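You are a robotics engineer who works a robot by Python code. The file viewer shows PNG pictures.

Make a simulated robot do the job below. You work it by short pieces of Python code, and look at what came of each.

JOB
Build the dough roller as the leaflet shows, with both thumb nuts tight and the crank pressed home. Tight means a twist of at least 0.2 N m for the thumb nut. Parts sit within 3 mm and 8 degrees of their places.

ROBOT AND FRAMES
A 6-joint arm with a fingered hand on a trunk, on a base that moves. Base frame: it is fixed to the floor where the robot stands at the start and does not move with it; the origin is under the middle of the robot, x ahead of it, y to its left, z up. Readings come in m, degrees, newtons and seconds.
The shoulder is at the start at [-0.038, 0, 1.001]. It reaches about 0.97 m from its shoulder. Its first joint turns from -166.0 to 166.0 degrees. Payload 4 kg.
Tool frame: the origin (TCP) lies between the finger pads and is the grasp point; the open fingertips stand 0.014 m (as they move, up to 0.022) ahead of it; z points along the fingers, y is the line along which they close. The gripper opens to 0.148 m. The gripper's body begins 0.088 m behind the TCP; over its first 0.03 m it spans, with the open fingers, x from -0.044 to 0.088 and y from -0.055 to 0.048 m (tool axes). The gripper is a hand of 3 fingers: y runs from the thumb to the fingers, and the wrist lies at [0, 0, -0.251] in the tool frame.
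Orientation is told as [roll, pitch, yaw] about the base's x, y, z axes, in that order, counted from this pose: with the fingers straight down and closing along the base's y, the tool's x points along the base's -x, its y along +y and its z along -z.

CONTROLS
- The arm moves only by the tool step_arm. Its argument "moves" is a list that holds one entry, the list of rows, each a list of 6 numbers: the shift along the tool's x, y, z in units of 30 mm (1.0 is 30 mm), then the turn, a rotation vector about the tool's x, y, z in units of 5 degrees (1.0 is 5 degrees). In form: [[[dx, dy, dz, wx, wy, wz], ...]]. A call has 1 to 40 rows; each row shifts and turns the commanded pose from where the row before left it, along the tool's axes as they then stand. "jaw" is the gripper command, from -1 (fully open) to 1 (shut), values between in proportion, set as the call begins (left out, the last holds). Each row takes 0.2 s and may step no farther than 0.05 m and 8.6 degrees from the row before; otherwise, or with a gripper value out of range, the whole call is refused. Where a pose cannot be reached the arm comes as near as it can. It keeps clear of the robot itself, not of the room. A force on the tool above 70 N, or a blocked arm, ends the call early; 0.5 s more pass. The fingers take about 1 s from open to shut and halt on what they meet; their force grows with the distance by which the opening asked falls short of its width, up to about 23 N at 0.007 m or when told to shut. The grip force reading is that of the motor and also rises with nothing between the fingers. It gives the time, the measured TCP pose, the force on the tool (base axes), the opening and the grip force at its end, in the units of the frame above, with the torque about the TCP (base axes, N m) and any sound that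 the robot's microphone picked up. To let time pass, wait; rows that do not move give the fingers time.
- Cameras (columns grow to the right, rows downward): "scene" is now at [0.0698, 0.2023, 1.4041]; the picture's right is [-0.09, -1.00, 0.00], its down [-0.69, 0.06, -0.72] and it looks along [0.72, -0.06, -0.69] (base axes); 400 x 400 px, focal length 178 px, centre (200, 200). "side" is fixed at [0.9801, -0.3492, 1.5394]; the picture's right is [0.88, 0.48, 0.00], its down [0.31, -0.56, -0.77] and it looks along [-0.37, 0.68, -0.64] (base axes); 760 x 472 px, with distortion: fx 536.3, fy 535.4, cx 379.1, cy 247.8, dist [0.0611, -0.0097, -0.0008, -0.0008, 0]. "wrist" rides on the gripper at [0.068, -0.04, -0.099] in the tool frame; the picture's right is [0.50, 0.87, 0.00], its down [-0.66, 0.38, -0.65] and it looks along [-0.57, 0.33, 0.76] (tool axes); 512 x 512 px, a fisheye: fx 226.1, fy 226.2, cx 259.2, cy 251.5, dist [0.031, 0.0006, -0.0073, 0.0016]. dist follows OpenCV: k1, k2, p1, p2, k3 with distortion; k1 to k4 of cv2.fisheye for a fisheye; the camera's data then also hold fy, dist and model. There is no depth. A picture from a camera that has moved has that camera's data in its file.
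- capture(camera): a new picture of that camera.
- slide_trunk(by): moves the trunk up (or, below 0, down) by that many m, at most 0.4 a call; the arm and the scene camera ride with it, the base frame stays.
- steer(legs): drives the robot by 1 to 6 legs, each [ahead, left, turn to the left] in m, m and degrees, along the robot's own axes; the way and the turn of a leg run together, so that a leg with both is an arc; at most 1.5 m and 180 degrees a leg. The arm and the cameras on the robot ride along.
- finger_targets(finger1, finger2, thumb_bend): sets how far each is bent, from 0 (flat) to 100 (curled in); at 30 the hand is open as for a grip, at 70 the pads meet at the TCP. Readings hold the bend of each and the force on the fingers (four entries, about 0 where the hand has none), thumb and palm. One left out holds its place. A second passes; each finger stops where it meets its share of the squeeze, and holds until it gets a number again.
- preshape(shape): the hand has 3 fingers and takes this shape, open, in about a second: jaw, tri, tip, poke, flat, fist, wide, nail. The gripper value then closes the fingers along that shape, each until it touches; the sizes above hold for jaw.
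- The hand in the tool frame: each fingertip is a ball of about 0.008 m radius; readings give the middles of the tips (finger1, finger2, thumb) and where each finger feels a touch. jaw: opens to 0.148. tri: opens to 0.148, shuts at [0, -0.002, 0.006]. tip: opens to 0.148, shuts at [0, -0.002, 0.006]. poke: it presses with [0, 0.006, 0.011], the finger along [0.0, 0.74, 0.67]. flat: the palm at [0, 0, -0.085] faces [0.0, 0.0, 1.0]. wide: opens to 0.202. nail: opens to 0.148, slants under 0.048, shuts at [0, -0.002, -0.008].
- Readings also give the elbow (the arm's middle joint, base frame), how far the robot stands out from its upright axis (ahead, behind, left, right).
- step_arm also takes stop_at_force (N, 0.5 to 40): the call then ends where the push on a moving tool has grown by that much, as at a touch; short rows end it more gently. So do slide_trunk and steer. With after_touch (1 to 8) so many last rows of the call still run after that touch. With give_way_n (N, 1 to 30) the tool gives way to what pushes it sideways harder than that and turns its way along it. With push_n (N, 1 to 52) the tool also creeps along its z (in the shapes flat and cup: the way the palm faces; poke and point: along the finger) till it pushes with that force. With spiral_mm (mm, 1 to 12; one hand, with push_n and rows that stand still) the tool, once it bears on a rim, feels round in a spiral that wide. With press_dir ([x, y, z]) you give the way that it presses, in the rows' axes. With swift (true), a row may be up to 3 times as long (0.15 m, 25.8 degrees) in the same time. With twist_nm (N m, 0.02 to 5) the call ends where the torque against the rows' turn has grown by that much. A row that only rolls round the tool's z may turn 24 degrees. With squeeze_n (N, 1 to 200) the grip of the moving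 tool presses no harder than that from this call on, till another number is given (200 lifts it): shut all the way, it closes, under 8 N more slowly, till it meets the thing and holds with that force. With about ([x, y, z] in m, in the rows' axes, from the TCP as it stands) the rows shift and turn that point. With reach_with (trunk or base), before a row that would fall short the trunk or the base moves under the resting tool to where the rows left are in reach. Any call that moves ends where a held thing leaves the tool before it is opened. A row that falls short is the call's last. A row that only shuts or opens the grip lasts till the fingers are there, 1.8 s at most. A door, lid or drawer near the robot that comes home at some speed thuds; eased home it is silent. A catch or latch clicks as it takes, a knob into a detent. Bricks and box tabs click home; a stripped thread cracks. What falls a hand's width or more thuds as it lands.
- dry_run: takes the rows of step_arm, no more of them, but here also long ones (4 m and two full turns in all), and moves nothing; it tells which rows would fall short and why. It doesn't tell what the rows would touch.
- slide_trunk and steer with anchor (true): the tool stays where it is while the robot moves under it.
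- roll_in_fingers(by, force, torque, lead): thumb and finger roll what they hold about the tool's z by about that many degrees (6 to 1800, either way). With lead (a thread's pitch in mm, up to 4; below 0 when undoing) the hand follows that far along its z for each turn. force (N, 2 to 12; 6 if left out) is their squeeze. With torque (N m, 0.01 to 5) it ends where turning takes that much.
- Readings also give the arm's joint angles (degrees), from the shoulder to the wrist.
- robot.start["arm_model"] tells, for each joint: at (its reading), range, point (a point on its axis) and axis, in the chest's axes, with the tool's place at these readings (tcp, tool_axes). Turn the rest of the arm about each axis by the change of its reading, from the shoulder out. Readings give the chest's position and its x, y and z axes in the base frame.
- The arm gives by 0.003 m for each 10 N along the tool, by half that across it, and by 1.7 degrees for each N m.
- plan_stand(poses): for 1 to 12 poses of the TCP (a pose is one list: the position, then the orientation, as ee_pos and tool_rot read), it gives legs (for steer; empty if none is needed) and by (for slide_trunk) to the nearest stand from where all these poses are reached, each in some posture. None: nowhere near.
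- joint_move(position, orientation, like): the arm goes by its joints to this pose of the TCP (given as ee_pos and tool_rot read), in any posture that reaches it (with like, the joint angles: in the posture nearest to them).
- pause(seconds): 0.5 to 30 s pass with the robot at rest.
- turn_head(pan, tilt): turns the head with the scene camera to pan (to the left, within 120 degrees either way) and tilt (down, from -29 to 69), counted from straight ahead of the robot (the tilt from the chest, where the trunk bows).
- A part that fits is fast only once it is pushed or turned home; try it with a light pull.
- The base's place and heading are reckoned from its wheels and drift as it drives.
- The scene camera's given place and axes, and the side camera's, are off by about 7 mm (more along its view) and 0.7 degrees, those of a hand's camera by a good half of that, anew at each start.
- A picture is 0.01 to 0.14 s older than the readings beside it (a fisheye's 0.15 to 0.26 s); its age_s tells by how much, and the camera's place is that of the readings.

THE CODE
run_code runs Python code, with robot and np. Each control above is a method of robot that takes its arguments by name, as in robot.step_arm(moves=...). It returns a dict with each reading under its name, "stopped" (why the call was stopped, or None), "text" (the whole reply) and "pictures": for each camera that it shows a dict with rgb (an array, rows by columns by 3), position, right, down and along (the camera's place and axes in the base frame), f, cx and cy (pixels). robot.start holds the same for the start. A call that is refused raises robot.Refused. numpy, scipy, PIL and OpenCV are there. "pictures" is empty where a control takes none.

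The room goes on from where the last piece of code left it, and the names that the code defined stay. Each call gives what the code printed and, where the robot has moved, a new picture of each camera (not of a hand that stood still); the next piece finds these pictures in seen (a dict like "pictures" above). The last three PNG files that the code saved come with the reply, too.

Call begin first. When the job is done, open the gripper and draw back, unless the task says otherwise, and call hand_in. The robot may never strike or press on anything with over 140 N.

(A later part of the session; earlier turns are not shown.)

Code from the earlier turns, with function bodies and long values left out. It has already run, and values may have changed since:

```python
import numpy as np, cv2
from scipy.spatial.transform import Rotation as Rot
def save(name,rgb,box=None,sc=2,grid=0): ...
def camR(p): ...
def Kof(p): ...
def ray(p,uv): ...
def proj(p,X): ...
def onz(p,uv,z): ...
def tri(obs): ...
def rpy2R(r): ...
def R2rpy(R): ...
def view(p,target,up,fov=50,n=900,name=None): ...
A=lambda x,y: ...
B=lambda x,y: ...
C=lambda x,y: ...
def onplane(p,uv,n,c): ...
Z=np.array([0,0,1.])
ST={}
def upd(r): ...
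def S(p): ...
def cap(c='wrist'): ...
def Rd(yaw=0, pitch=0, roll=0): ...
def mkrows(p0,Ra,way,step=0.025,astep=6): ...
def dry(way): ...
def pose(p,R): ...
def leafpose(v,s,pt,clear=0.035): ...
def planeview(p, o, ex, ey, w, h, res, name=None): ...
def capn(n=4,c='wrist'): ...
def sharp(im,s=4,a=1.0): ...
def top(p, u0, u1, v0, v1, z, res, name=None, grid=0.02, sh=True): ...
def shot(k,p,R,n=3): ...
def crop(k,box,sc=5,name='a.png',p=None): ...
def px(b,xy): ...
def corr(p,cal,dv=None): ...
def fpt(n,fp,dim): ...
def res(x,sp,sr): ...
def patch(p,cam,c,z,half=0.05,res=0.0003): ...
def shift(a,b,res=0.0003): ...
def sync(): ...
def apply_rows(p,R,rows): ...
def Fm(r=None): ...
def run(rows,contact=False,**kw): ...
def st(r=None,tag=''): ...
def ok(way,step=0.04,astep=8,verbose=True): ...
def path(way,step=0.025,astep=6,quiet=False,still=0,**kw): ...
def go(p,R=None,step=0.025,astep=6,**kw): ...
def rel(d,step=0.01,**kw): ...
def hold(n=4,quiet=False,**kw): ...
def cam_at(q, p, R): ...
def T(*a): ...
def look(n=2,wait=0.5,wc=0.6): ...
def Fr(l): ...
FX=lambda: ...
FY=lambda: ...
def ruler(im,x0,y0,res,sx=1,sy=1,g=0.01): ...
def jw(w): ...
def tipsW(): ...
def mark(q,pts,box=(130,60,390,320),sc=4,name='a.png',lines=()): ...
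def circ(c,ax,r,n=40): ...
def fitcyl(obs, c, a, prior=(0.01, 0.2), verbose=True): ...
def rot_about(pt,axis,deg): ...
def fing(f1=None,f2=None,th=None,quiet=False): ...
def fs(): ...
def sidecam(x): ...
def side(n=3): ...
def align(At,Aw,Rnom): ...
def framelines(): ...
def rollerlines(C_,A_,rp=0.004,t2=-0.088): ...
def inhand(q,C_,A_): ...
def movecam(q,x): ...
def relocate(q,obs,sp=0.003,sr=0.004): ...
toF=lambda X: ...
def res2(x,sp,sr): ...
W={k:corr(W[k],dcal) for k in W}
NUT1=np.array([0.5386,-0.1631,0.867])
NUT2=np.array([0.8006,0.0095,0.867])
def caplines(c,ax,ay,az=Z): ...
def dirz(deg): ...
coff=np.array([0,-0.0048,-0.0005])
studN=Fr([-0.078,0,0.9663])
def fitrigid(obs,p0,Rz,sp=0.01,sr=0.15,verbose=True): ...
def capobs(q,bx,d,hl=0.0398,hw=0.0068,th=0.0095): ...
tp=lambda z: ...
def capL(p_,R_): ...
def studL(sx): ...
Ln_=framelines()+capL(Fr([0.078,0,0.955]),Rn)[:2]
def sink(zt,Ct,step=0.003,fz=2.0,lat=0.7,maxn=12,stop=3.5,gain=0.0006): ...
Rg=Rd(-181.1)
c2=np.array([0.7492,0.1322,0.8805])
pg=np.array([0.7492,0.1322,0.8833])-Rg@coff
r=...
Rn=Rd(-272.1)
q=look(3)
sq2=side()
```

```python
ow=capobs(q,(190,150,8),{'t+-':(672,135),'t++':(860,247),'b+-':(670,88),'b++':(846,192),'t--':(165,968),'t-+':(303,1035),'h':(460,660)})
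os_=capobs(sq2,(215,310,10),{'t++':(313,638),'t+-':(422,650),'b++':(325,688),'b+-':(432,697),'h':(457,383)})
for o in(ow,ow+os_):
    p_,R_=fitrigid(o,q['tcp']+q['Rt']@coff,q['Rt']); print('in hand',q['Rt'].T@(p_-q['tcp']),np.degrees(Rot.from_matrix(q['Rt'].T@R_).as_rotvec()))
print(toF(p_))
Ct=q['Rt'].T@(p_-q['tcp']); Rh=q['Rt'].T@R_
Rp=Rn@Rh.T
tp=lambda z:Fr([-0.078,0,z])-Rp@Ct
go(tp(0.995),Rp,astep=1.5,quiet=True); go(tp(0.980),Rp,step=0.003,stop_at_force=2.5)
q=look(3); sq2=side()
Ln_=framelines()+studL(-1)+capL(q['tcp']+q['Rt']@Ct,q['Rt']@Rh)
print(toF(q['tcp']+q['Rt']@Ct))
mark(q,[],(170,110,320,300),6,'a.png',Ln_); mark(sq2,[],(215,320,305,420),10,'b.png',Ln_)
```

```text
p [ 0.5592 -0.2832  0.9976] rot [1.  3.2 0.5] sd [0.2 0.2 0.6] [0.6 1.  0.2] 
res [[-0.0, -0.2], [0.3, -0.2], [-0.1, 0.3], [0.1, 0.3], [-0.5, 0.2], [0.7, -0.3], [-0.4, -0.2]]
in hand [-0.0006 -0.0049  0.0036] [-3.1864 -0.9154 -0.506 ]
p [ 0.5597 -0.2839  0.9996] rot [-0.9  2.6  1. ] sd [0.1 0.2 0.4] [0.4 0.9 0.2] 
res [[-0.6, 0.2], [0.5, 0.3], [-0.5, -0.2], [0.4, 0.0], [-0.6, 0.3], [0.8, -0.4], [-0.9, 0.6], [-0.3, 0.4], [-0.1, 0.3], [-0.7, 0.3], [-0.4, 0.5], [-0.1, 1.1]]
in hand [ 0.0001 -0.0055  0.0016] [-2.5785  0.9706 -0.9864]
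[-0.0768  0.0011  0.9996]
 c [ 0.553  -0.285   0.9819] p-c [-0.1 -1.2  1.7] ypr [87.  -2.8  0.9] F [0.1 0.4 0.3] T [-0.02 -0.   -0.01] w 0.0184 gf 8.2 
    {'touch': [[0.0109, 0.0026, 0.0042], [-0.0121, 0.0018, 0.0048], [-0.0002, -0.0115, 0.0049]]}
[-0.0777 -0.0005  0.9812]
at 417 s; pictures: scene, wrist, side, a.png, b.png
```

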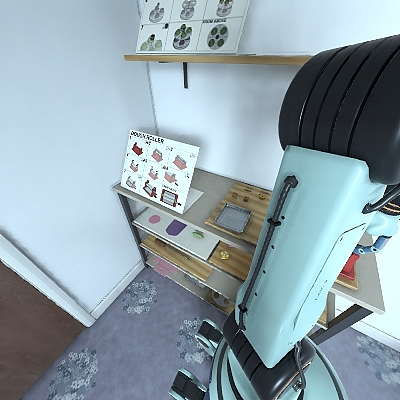

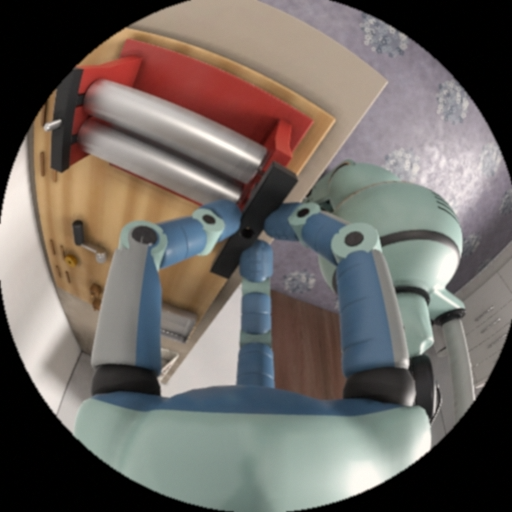

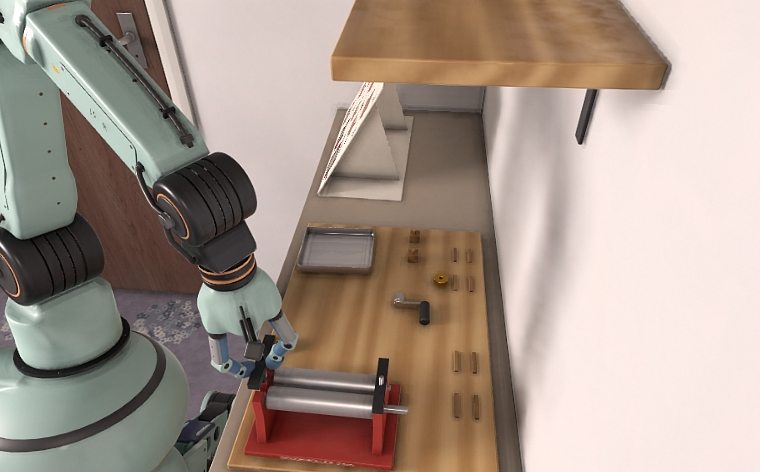

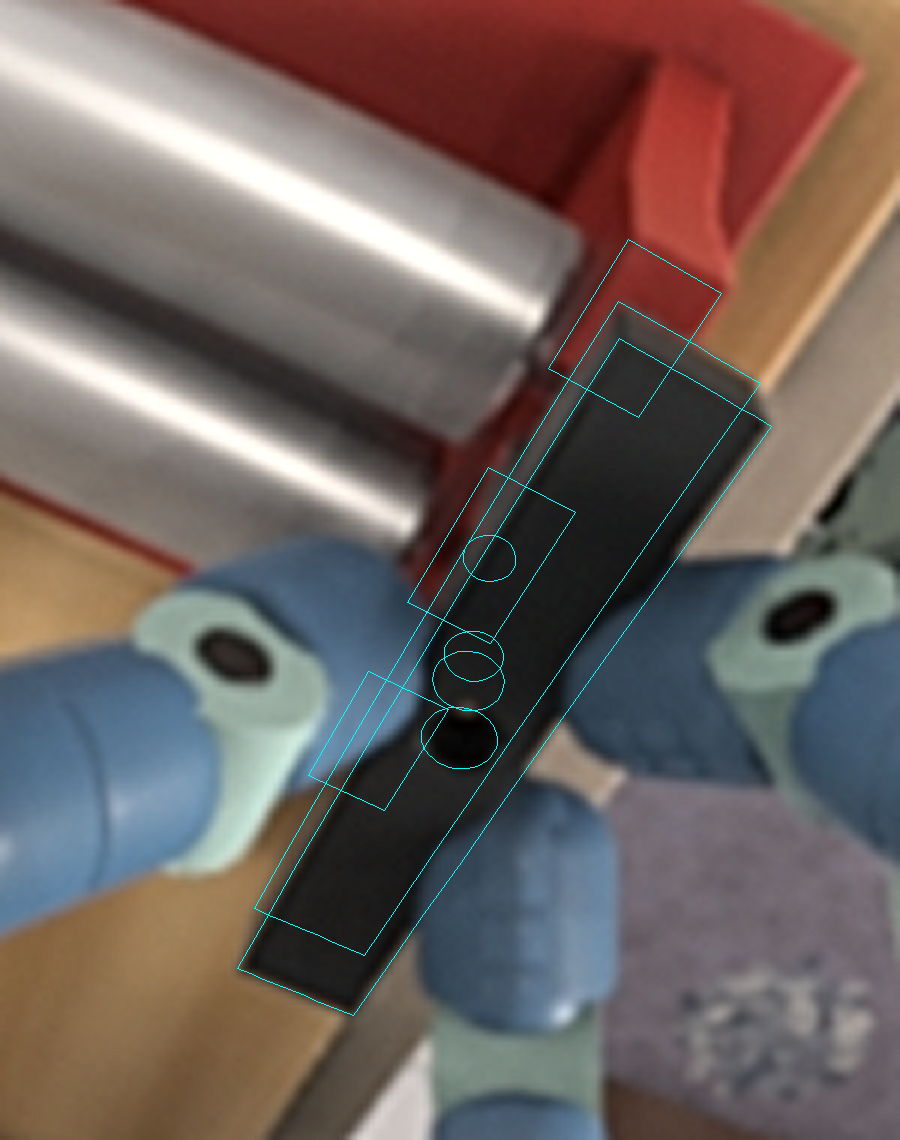

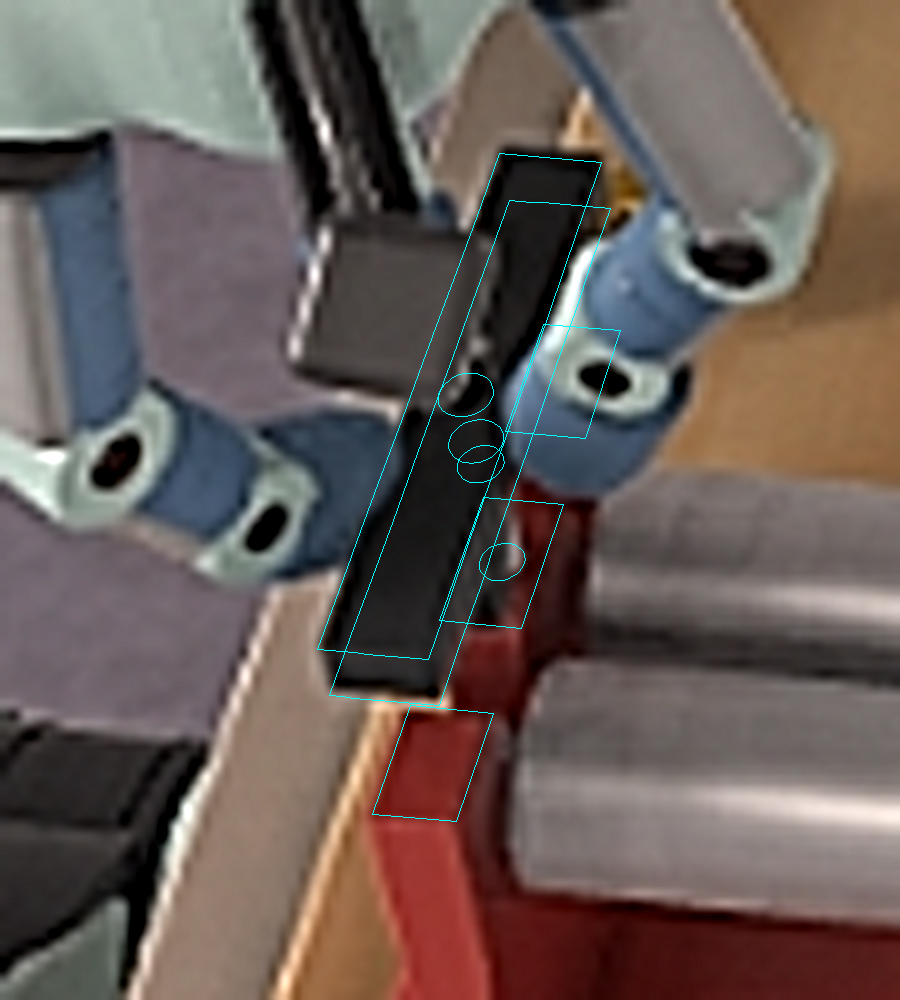

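```python
def sink(zt,Ct,step=0.003,fz=2.0,lat=0.7,maxn=12,stop=3.5):
    ns=0
    for i in range(maxn):
        r0=run(mkrows(ST['cp'],ST['cR'],[(ST['cp']+[0,0,-step],None)],0.001),stop_at_force=stop,contact=True); r=hold(5,quiet=True)
        F=Fm(); P=ST['p']+ST['R']@Ct; print('   part',toF(P),'F',np.round(F,1),'ff',r['finger forces'],'stop' if r0['stopped'] else '')
        ns=ns+1 if r0['stopped'] else 0
        if F[2]>fz or P[2]<zt or ns>=3: break
        if np.hypot(*F[:2])>lat:
            d=F[:2]/np.hypot(*F[:2])*0.001; rel([d[0],d[1],0],contact=True,quiet=True)
rel(-FY()*0.0005-FX()*0.0004+[0,0,-0.002],contact=True,stop_at_force=3)
sink(0.952,Ct)
q=look(3); sq2=side()
Ln_=framelines()+capL(Fr([-0.078,0,0.955]),Rn)[:2]
mark(q,[],(170,110,320,300),6,'a.png',Ln_); mark(sq2,[],(215,330,305,430),10,'b.png',Ln_)
```

```text
c [ 0.5525 -0.2855  0.9799] p-c [ 1.3 -0.4  0.9] ypr [87.  -3.   0.9] F [-0.8  0.4 -0.6] T [ 0.01 -0.01 -0.02] w 0.0184 gf 8.2 
    {'touch': [[0.011, 0.0015, 0.0048], [-0.012, 0.002, 0.0056], [-0.0008, -0.0118, 0.0047]]}
   part [-0.0777 -0.0006  0.9767] F [-0.1  0.2 -0.2] ff [4.9, 5.0, 0.0, 0.0, 9.9, 0.1] 
   part [-0.0768 -0.0006  0.9733] F [-0.1 -0.1  0.2] ff [4.9, 5.1, 0.1, 0.0, 9.8, 0.1] 
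   part [-0.0771 -0.0017  0.971 ] F [-0.4 -0.1 -0.1] ff [4.9, 5.1, 0.0, 0.0, 9.7, 0.0] 
   part [-0.0776 -0.0014  0.9678] F [-0.4 -0.1 -0.1] ff [5.1, 5.0, 0.0, 0.1, 9.8, 0.0] 
   part [-0.079  -0.002   0.9641] F [ 0.  -0.2  0.2] ff [4.9, 5.0, 0.0, 0.0, 9.9, 0.1] 
   part [-0.0773 -0.0008  0.9609] F [-1.9  0.7  0.2] ff [5.5, 5.6, 0.0, 0.0, 9.1, 0.1] 
   part [-0.0769 -0.0006  0.9585] F [ 0.3  0.1 -0.2] ff [4.9, 5.0, 0.0, 0.0, 9.9, 0.1] 
   part [-0.0776 -0.0013  0.9558] F [ 0.3 -0.7  0.2] ff [5.0, 5.1, 0.0, 0.1, 10.2, 0.0] 
   part [-0.0769 -0.0021  0.9566] F [-0.6 -0.3  1. ] ff [5.3, 5.2, 0.0, 0.1, 10.2, 0.0] stop
   part [-0.0772 -0.0023  0.9566] F [ 0. -0.  1.] ff [5.2, 5.1, 0.0, 0.0, 10.4, 0.1] stop
   part [-0.0773 -0.0023  0.9565] F [-0.1 -0.5  1.3] ff [5.3, 5.2, 0.0, 0.0, 10.5, 0.0] stop
at 442 s; pictures: scene, wrist, side, a.png, b.png
```

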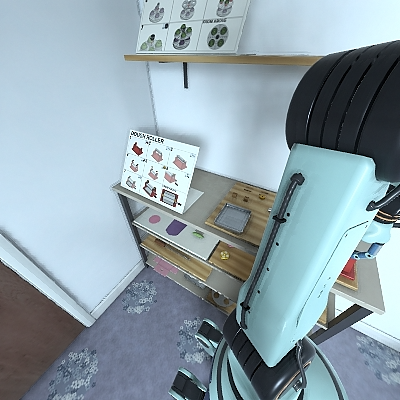

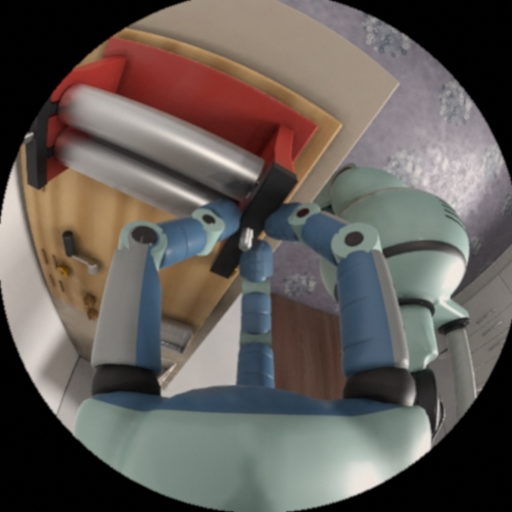

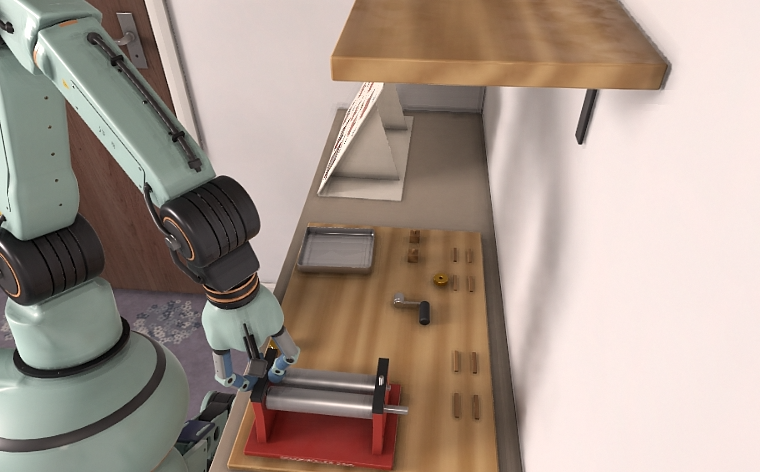

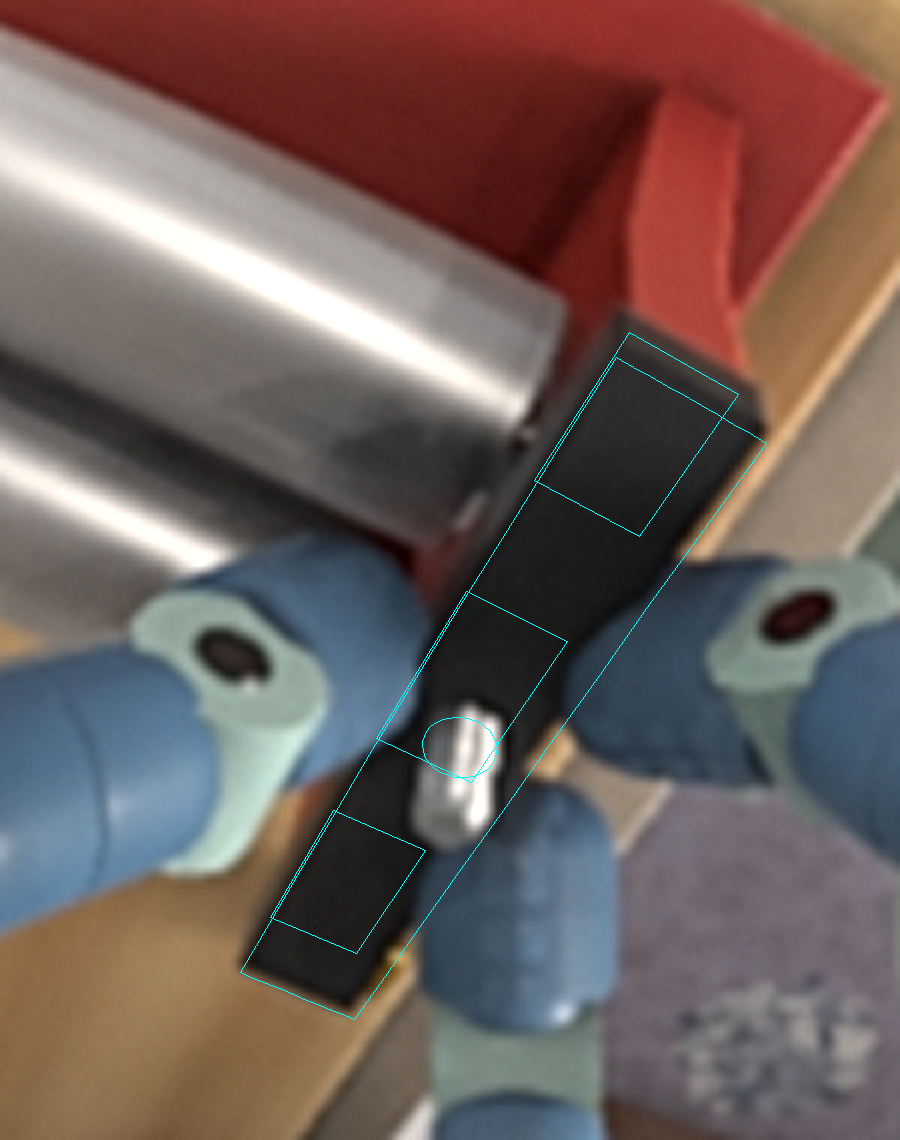

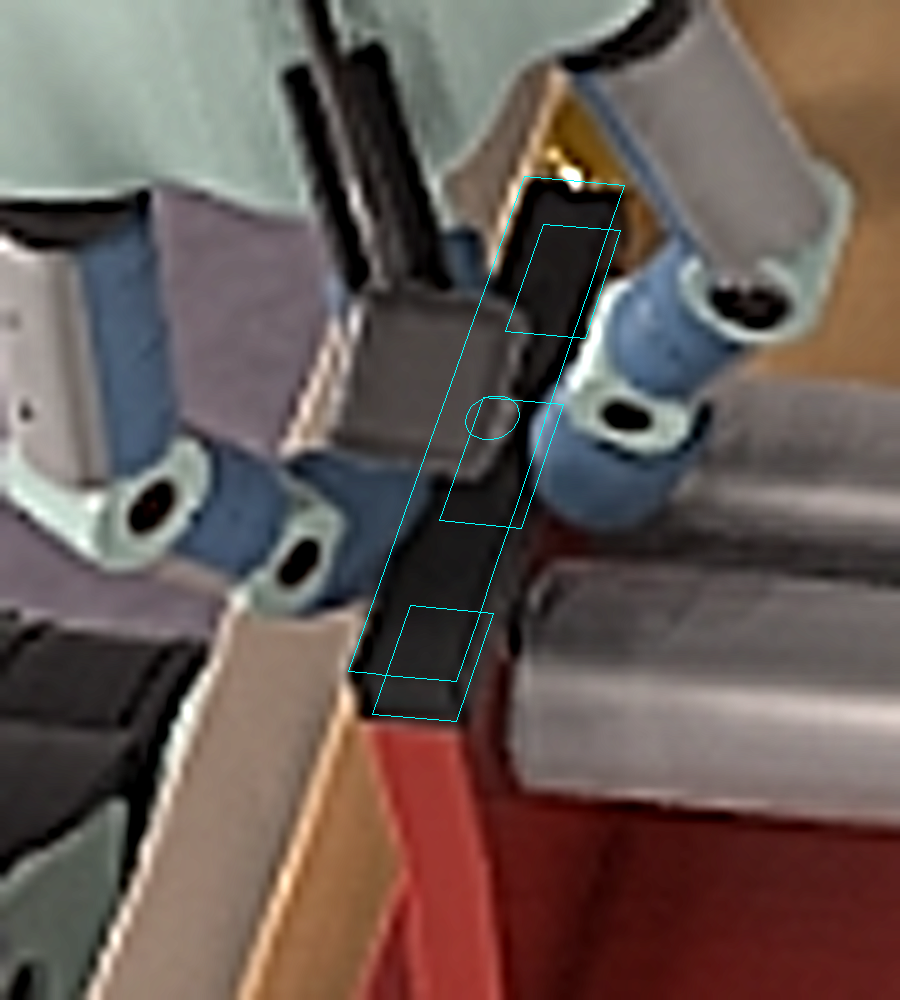

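```python
hold(7,jaw=jw(0.040),quiet=True); fs()
rel([0,0,0.05],step=0.008,stop_at_force=4)
path([([0.58,-0.17,1.005],Rd(-210)),([0.5386,-0.13,0.96],Rd(-150)),([0.5386,-0.1631,0.915],Rd(-120))],jaw=jw(0.05))
q=look(3); sq2=side(); W['R']=q
mark(sq2,[],(240,330,420,440),7,'b.png',capL(Fr([-0.078,0,0.955]),Rd(-92.1))[:2]+capL(Fr([0.078,0,0.955]),Rd(-92.1))[:2])
mark(q,[],(200,150,320,270),8,'a.png',[circ(NUT1,Z,0.011),circ(NUT1,Z,0.003),circ(NUT1-[0,0,0.014],Z,0.011)])
qq=W['Q']; mark(qq,[],(100,90,160,150),14,'c.png',[circ(NUT2,Z,0.011),circ(NUT2,Z,0.003),circ(NUT2-[0,0,0.014],Z,0.011)])
```

```text
bend [59.0, 59.0, 59.0] ff [0.0, 0.0, 0.1, 0.0, 0.0, 0.1] tips [[23.9, 14.4, 5.9], [-24.3, 13.9, 6.0], [0.3, -27.8, 5.6]] F [0.  0.1 0.3]
 c [ 0.5528 -0.2868  1.0074] p-c [-0.8  0.  -0.4] ypr [87.  -2.9  0.7] F [-0.   0.2 -0.1] T [ 0.01  0.05 -0.01] w 0.0404 gf 0.1 
 c [ 0.5388 -0.163   0.914 ] p-c [ 0.3  0.1 -2. ] ypr [-119.8    0.4    0.3] F [ 0.6 -0.1 -1. ] T [ 0.02 -0.04  0.01] w 0.05 gf 0.0
at 453 s; pictures: scene, wrist, side, b.png, a.png, c.png
```

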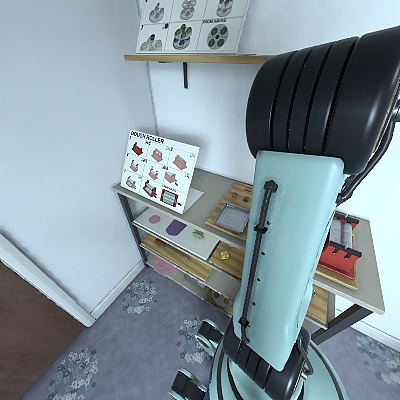

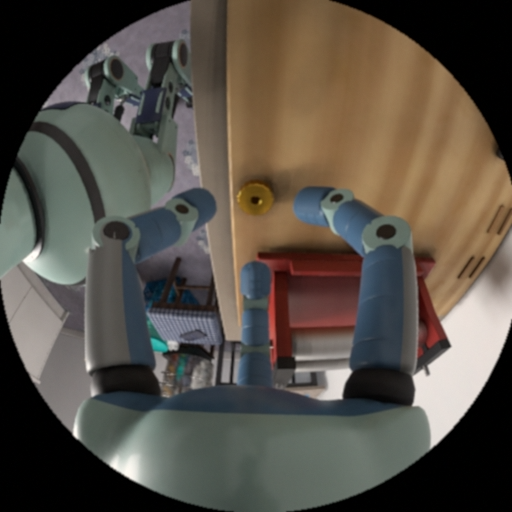

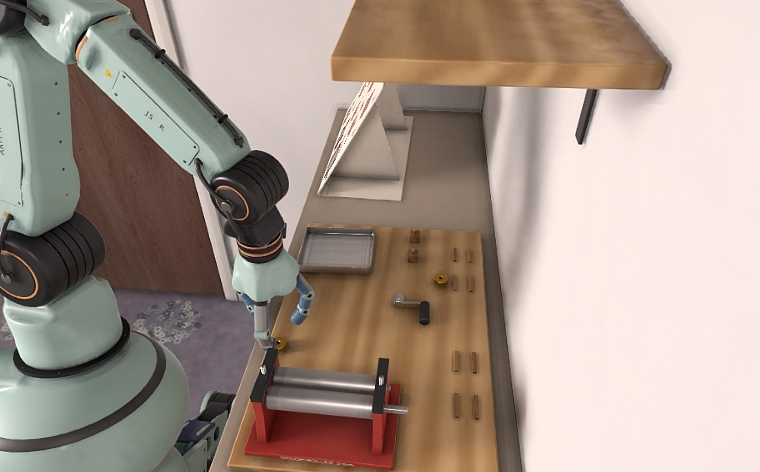

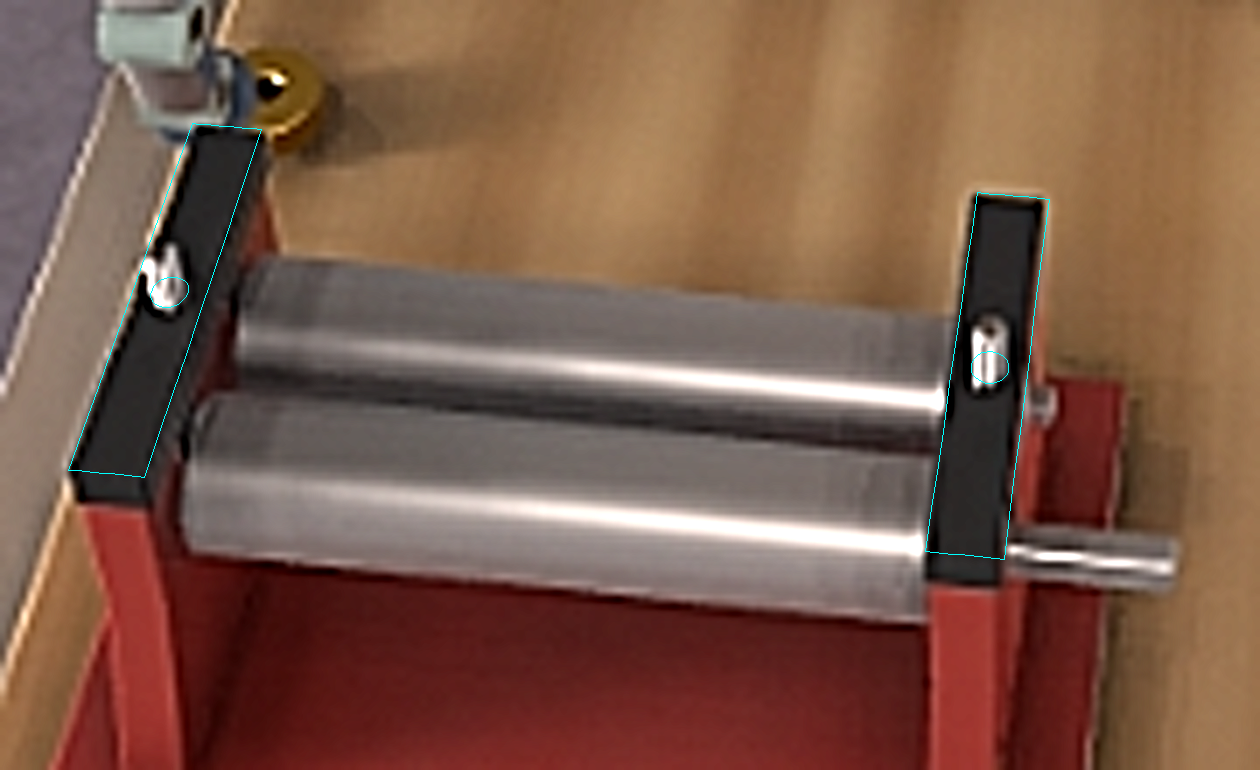

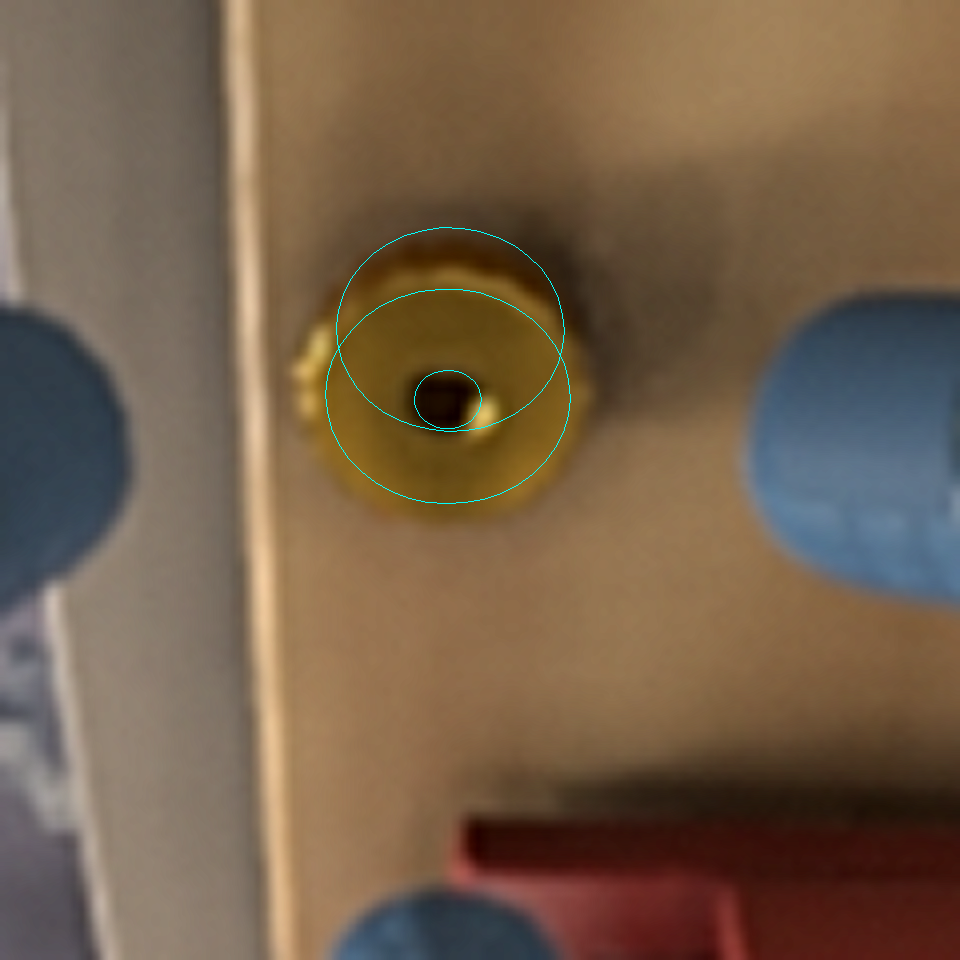

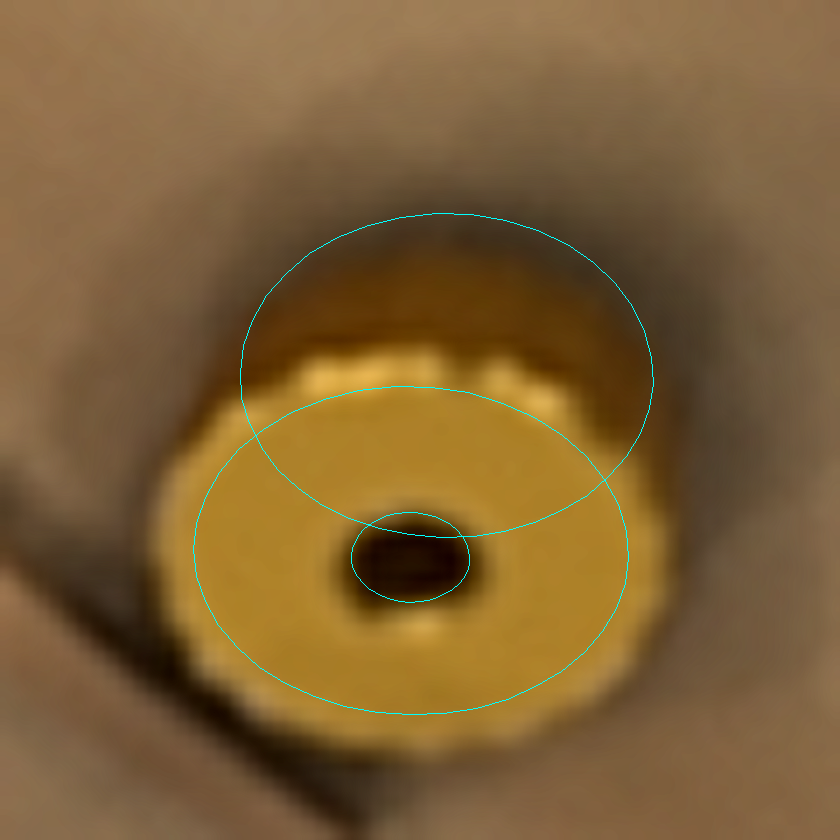

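```python
go([0.58,-0.10,0.95],Rd(-120),quiet=True)
ims=[];ims2=[]
for sh in ['tri','tip','nail']:
    r=upd(robot.preshape(shape=sh)); print(sh,r['gripper_width'])
    for w_ in [0.04,0.026]:
        hold(7,jaw=jw(w_),quiet=True); print('  ',ST['r']['gripper_width'],end=''); fs()
    ims.append(look(1)['rgb'][130:420,100:410]); ims2.append(side(1)['rgb'][230:350,250:374])
save('a.png',np.hstack(ims),sc=1.6); save('b.png',np.hstack(ims2),sc=4)
```

```text
tri 0.1402
   0.04   bend [60.0, 59.0, 59.0] ff [0.0, 0.1, 0.1, 0.0, 0.1, 0.1] tips [[24.6, 14.0, 6.3], [-24.2, 13.8, 5.8], [-0.7, -27.6, 6.5]] F [-0.   0.1  0.1]
   0.0266   bend [63.0, 63.0, 63.0] ff [0.0, 0.0, 0.1, 0.0, 0.0, 0.0] tips [[17.4, 10.6, 5.3], [-17.4, 10.3, 5.4], [0.3, -20.0, 5.7]] F [-0.1 -0.   0.1]
tip 0.1382
   0.0393   bend [60.0, 59.0, 60.0] ff [0.0, 0.0, 0.0, 0.0, 0.1, 0.0] tips [[24.4, 13.6, 6.0], [-23.8, 14.3, 6.4], [0.1, -28.0, 6.1]] F [-0.1 -0.  -0.1]
   0.0268   bend [63.0, 63.0, 63.0] ff [0.0, 0.0, 0.0, 0.1, 0.0, 0.0] tips [[18.1, 9.9, 5.1], [-18.4, 10.4, 6.1], [0.4, -21.1, 6.0]] F [-0.1  0.   0.1]
nail 0.14
   0.0404   bend [64.0, 64.0, 52.0] ff [0.0, 0.1, 0.0, 0.1, 0.1, 0.0] tips [[25.3, 14.0, -8.5], [-24.4, 14.0, -8.6], [0.4, -28.1, -8.0]] F [ 0.1 -0.  -0. ]
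   0.0257   bend [68.0, 68.0, 56.0] ff [0.1, 0.1, 0.1, 0.0, 0.1, 0.0] tips [[18.5, 9.5, -7.8], [-18.3, 10.6, -7.9], [-0.1, -20.6, -8.9]] F [-0.1  0.2  0. ]
at 476 s; pictures: scene, wrist, side, a.png, b.png
```

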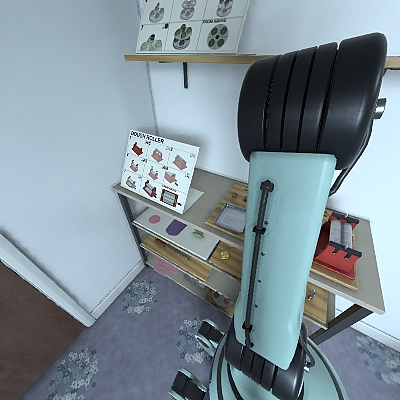

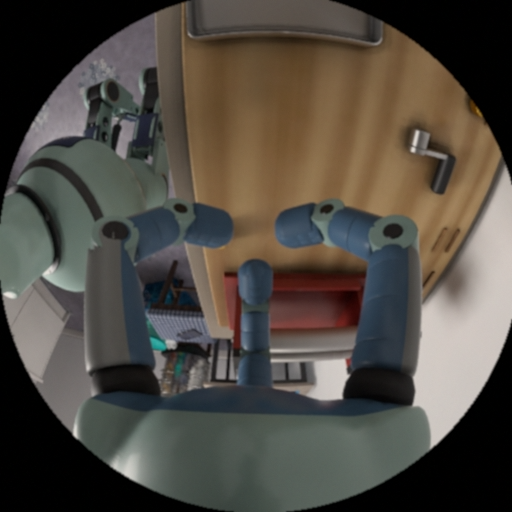

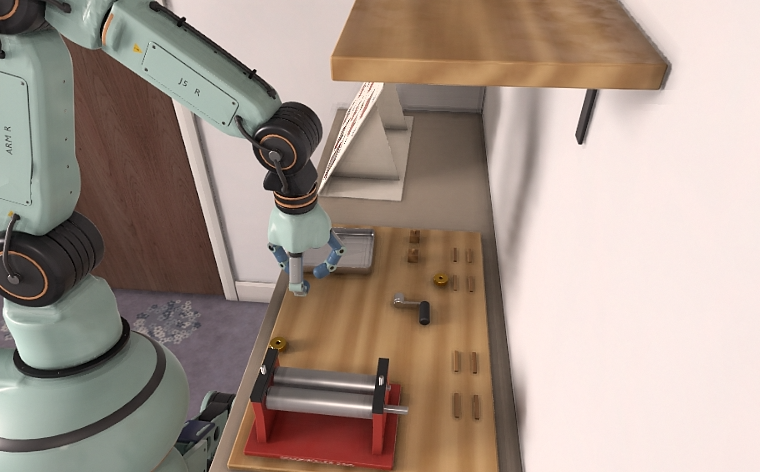

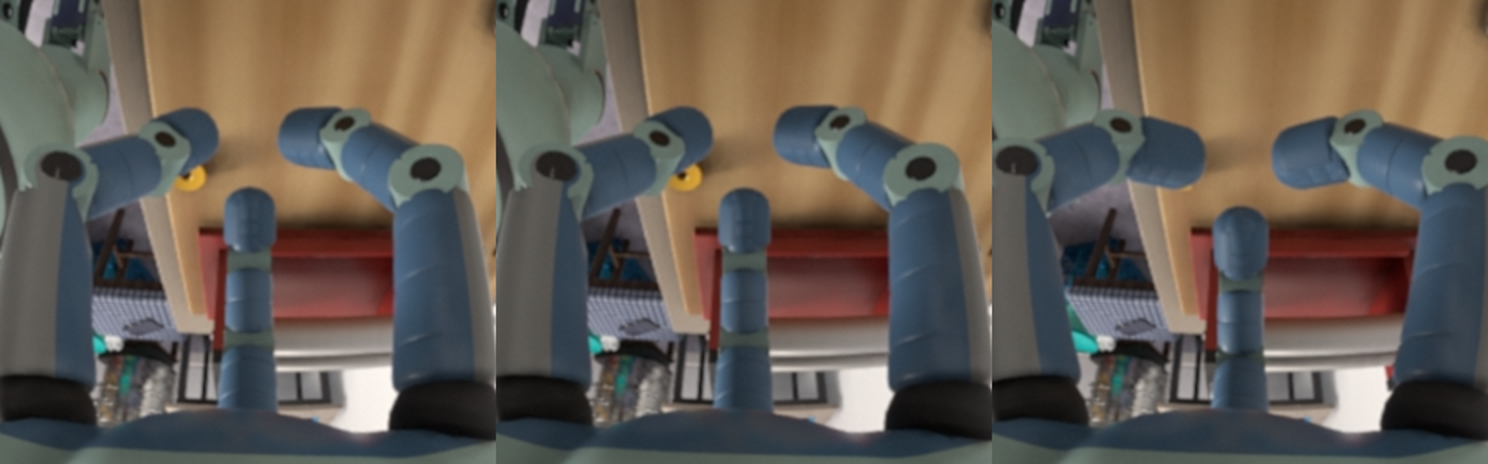

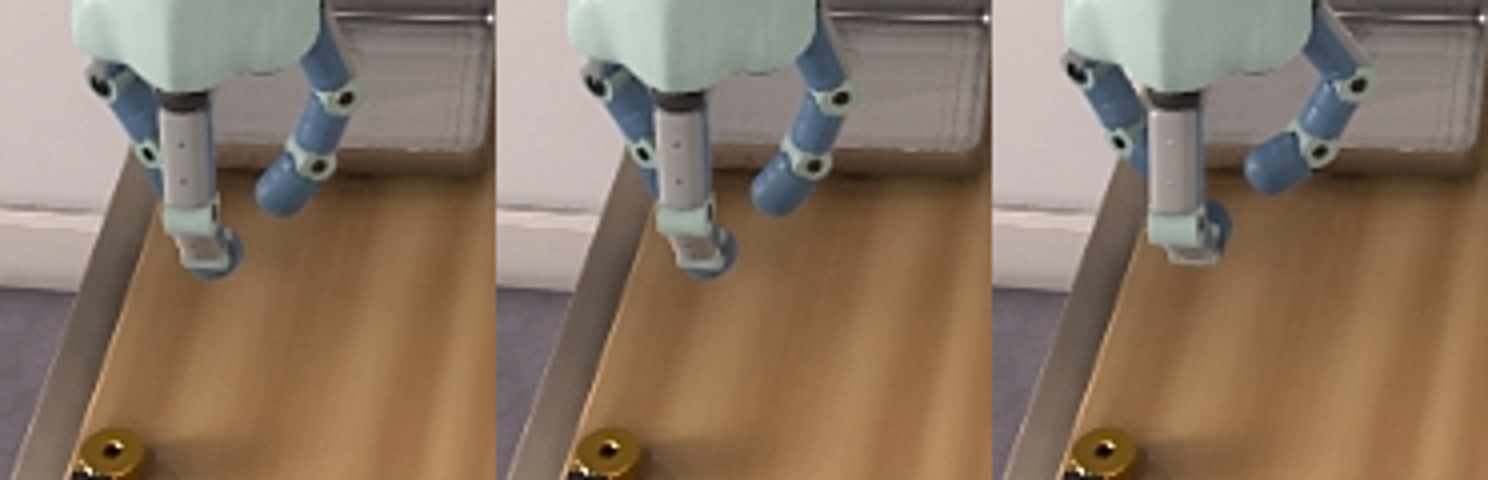

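```python
upd(robot.preshape(shape='tip')); hold(7,jaw=jw(0.042),quiet=True)
Rg=Rd(-60); n1=np.array([0.5389,-0.1631,0.867])
path([(n1+[0,0,0.05],Rg),(n1+[0,0,0.018],Rg)])
q=look(); mark(q,[],(200,160,320,280),8,'a.png',[circ(n1,Z,0.013),circ(n1,Z,0.003)])
r=go(n1+[0,0,-0.001],Rg,step=0.001,stop_at_force=2,contact=True); hold(4); fs()
q=look(); mark(q,[],(200,170,320,290),8,'b.png',[circ(n1,Z,0.013),circ(n1,Z,0.003)])
```

```text
c [ 0.5389 -0.1631  0.8852] p-c [ 0.2 -0.   0.8] ypr [-60.    0.1   0.3] F [-0.3 -0.3 -0.3] T [-0.   -0.01 -0.01] w 0.0426 gf 0.1 
 c [ 0.5392 -0.1627  0.8686] p-c [0. 0. 0.] ypr [-60.1  -0.1   0.3] F [-0.4  1.1  0.2] T [-0.01 -0.03  0.01] w 0.0428 gf 0.1 STOP stopped in row 19: the force on the tool changed by as much as was ask
    {'touch': [None, [-0.0252, 0.013, 0.0144], None]}
hold c [ 0.5392 -0.1627  0.8686] p-c [ 0.1 -0.   0.5] ypr [-60.1  -0.2   0.1] F [-0.   0.1  1.4] T [-0.01 -0.05 -0.01] w 0.042 gf 0.0 
    {'touch': [None, [-0.0253, 0.0124, 0.0159], None]}
   bend [59.0, 59.0, 58.0] ff [0.0, 1.6, 0.1, 0.0, 0.0, 0.1] tips [[24.5, 13.2, 6.1], [-24.9, 13.1, 5.5], [0.1, -28.7, 5.7]] F [-0.   0.1  1.4]
at 490 s; pictures: scene, wrist, side, a.png, b.png
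```

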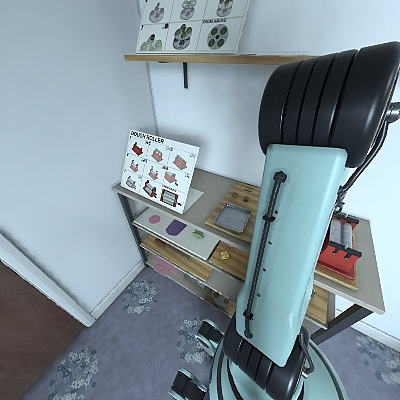

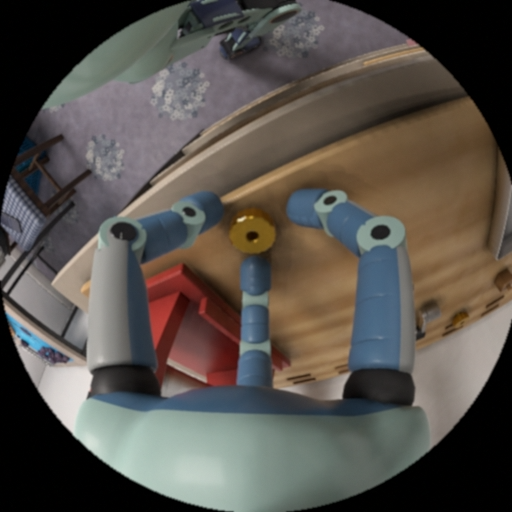

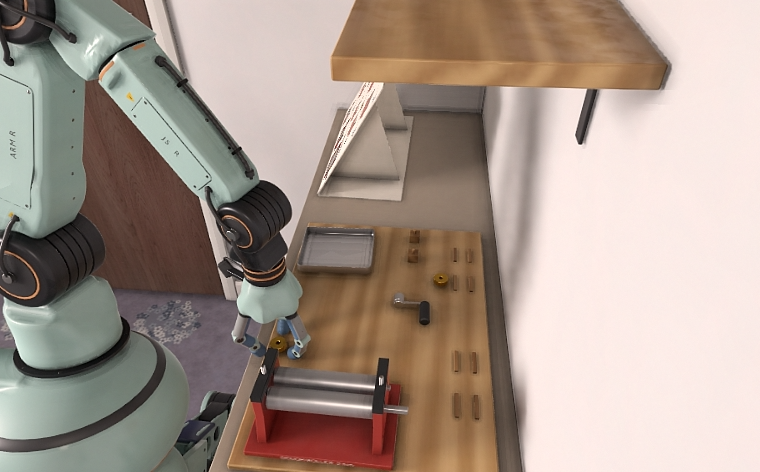

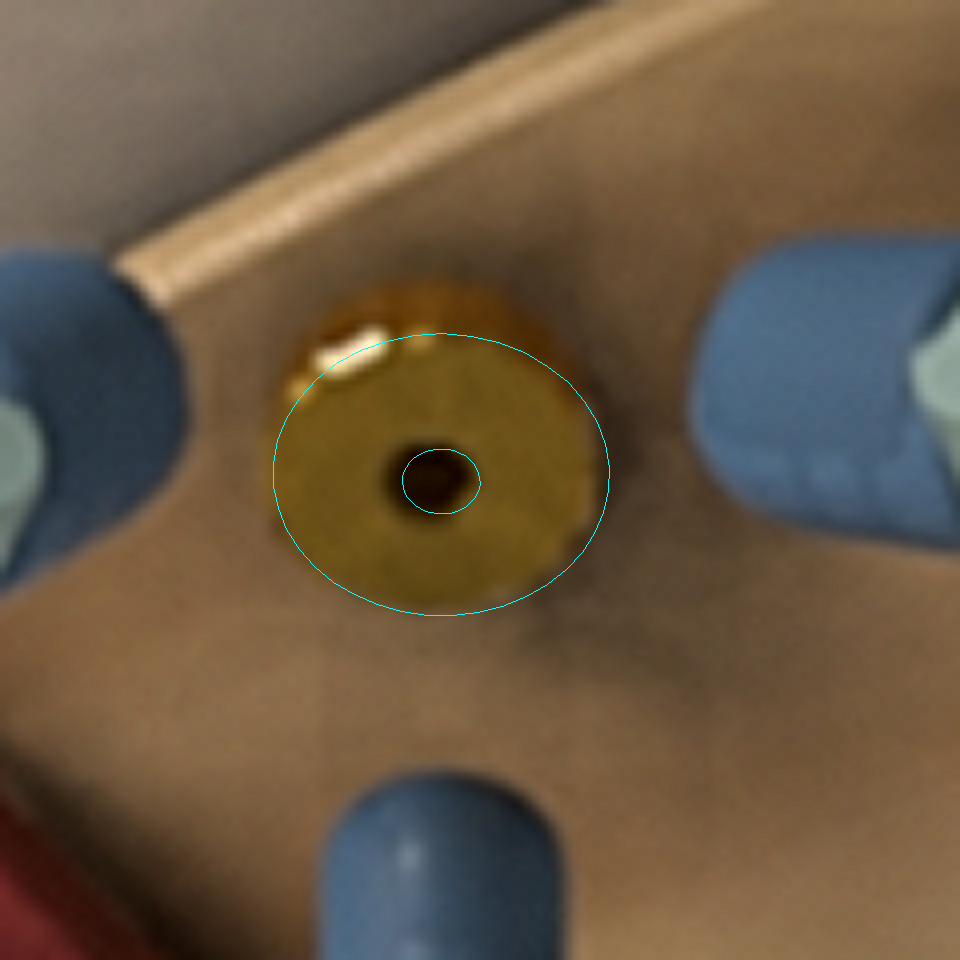

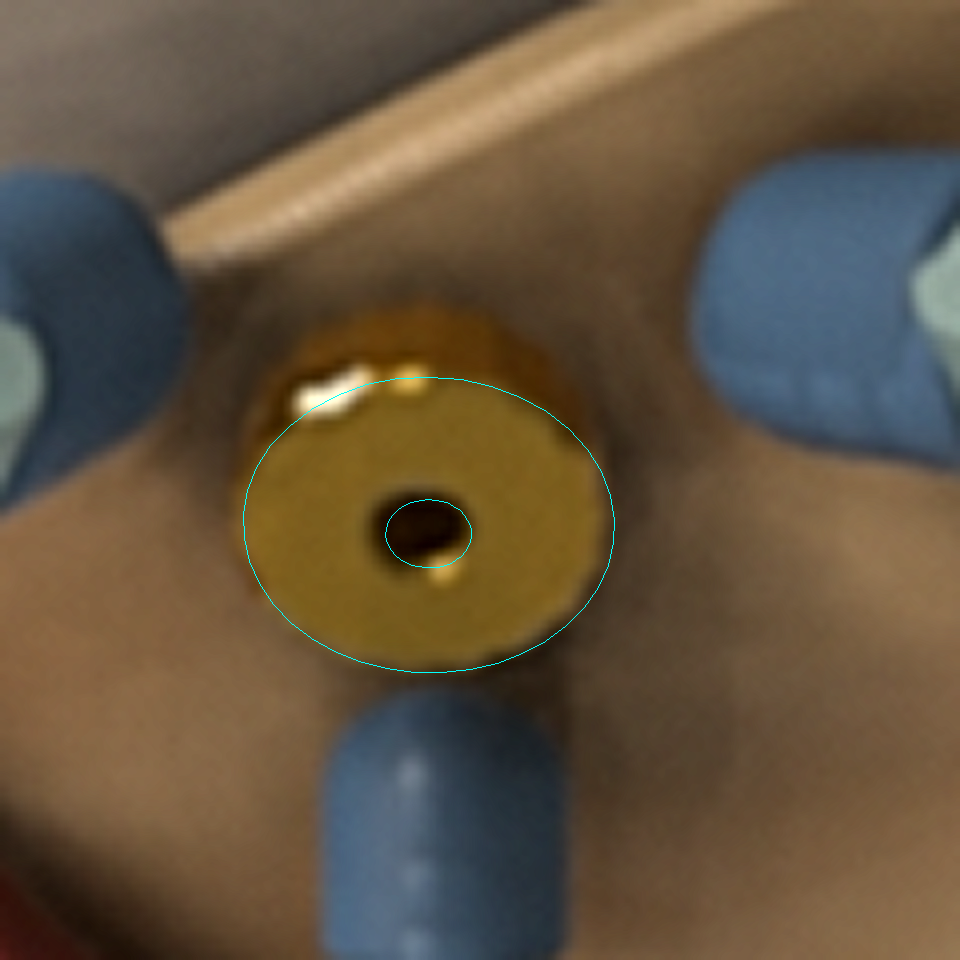

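```python
rel([-0.0008,-0.0013,0.0008],contact=True); hold(3)
for w_ in [0.032,0.027,0.022,0.016]:
    r=hold(6,jaw=jw(w_),squeeze_n=8,quiet=True); fs()
print(r.get('touch'))
q1=look()
rel([0,0,0.02],step=0.003,contact=True); hold(4); fs()
q=look(); 
crop(None,(200,170,320,290),8,'a.png',q1);crop(None,(200,170,320,290),8,'b.png',q);
```

```text
c [ 0.5384 -0.164   0.8694] p-c [ 1.8  1.3 -0.4] ypr [-60.1  -0.1   0.2] F [-0.7  0.9  0.5] T [ 0.01 -0.04  0.02] w 0.0425 gf 0.0 
    {'touch': [None, [-0.026, 0.0111, 0.0145], None]}
hold c [ 0.5384 -0.164   0.8694] p-c [ 1.8  1.3 -0.4] ypr [-60.1  -0.    0.1] F [-0.4  0.1  0.2] T [ 0.    0.   -0.03] w 0.0427 gf 0.1 
    {'touch': [None, [-0.0269, 0.0092, 0.0152], None]}
   bend [61.0, 61.0, 62.0] ff [0.0, 0.3, 0.0, 0.0, 0.0, 0.1] tips [[21.3, 11.6, 6.3], [-20.8, 11.4, 5.9], [-0.4, -23.7, 6.0]] F [-0.2  0.   0.7]
   bend [65.0, 65.0, 63.0] ff [1.9, 2.0, 0.1, 0.1, 2.2, 0.0] tips [[16.1, 8.6, 4.5], [-15.9, 8.9, 5.1], [-0.1, -19.4, 5.5]] F [0.  0.2 0.2]
   bend [65.0, 65.0, 63.0] ff [5.5, 5.6, 0.0, 0.1, 6.0, 0.1] tips [[16.1, 8.6, 4.5], [-15.1, 9.7, 5.4], [-0.3, -18.8, 5.2]] F [-0.2  0.3  0.4]
   bend [65.0, 65.0, 63.0] ff [5.6, 5.7, 0.0, 0.1, 6.0, 0.0] tips [[16.1, 8.6, 4.5], [-15.1, 9.7, 5.4], [-0.3, -18.8, 5.2]] F [-0.1 -0.1  0.1]
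[[0.0102, 0.0062, 0.005], [-0.0095, 0.0062, 0.0046], [0.0004, -0.0129, 0.0056]]
 c [ 0.5384 -0.164   0.8894] p-c [-0.1  0.3  1.2] ypr [-60.1  -0.1   0.2] F [ 0.2  0.  -0.1] T [ 0.01 -0.01  0.01] w 0.0255 gf 7.5 
    {'touch': [[0.0108, 0.0053, 0.0048], [-0.01, 0.0067, 0.0052], [-0.0003, -0.0135, 0.0049]]}
hold c [ 0.5384 -0.164   0.8894] p-c [-0.2  0.3  0.8] ypr [-60.1  -0.    0.1] F [-0.2  0.2 -0.4] T [-0.01  0.01  0.03] w 0.0255 gf 8.0 
    {'touch': [[0.0109, 0.0056, 0.005], [-0.0093, 0.0073, 0.0056], [-0.0003, -0.0132, 0.0044]]}
   bend [65.0, 66.0, 63.0] ff [5.9, 6.4, 0.0, 0.0, 6.0, 0.0] tips [[16.1, 8.6, 4.5], [-15.1, 9.7, 5.4], [-0.3, -18.8, 5.2]] F [-0.2  0.2 -0.4]
at 501 s; pictures: scene, wrist, side, a.png, b.png
```

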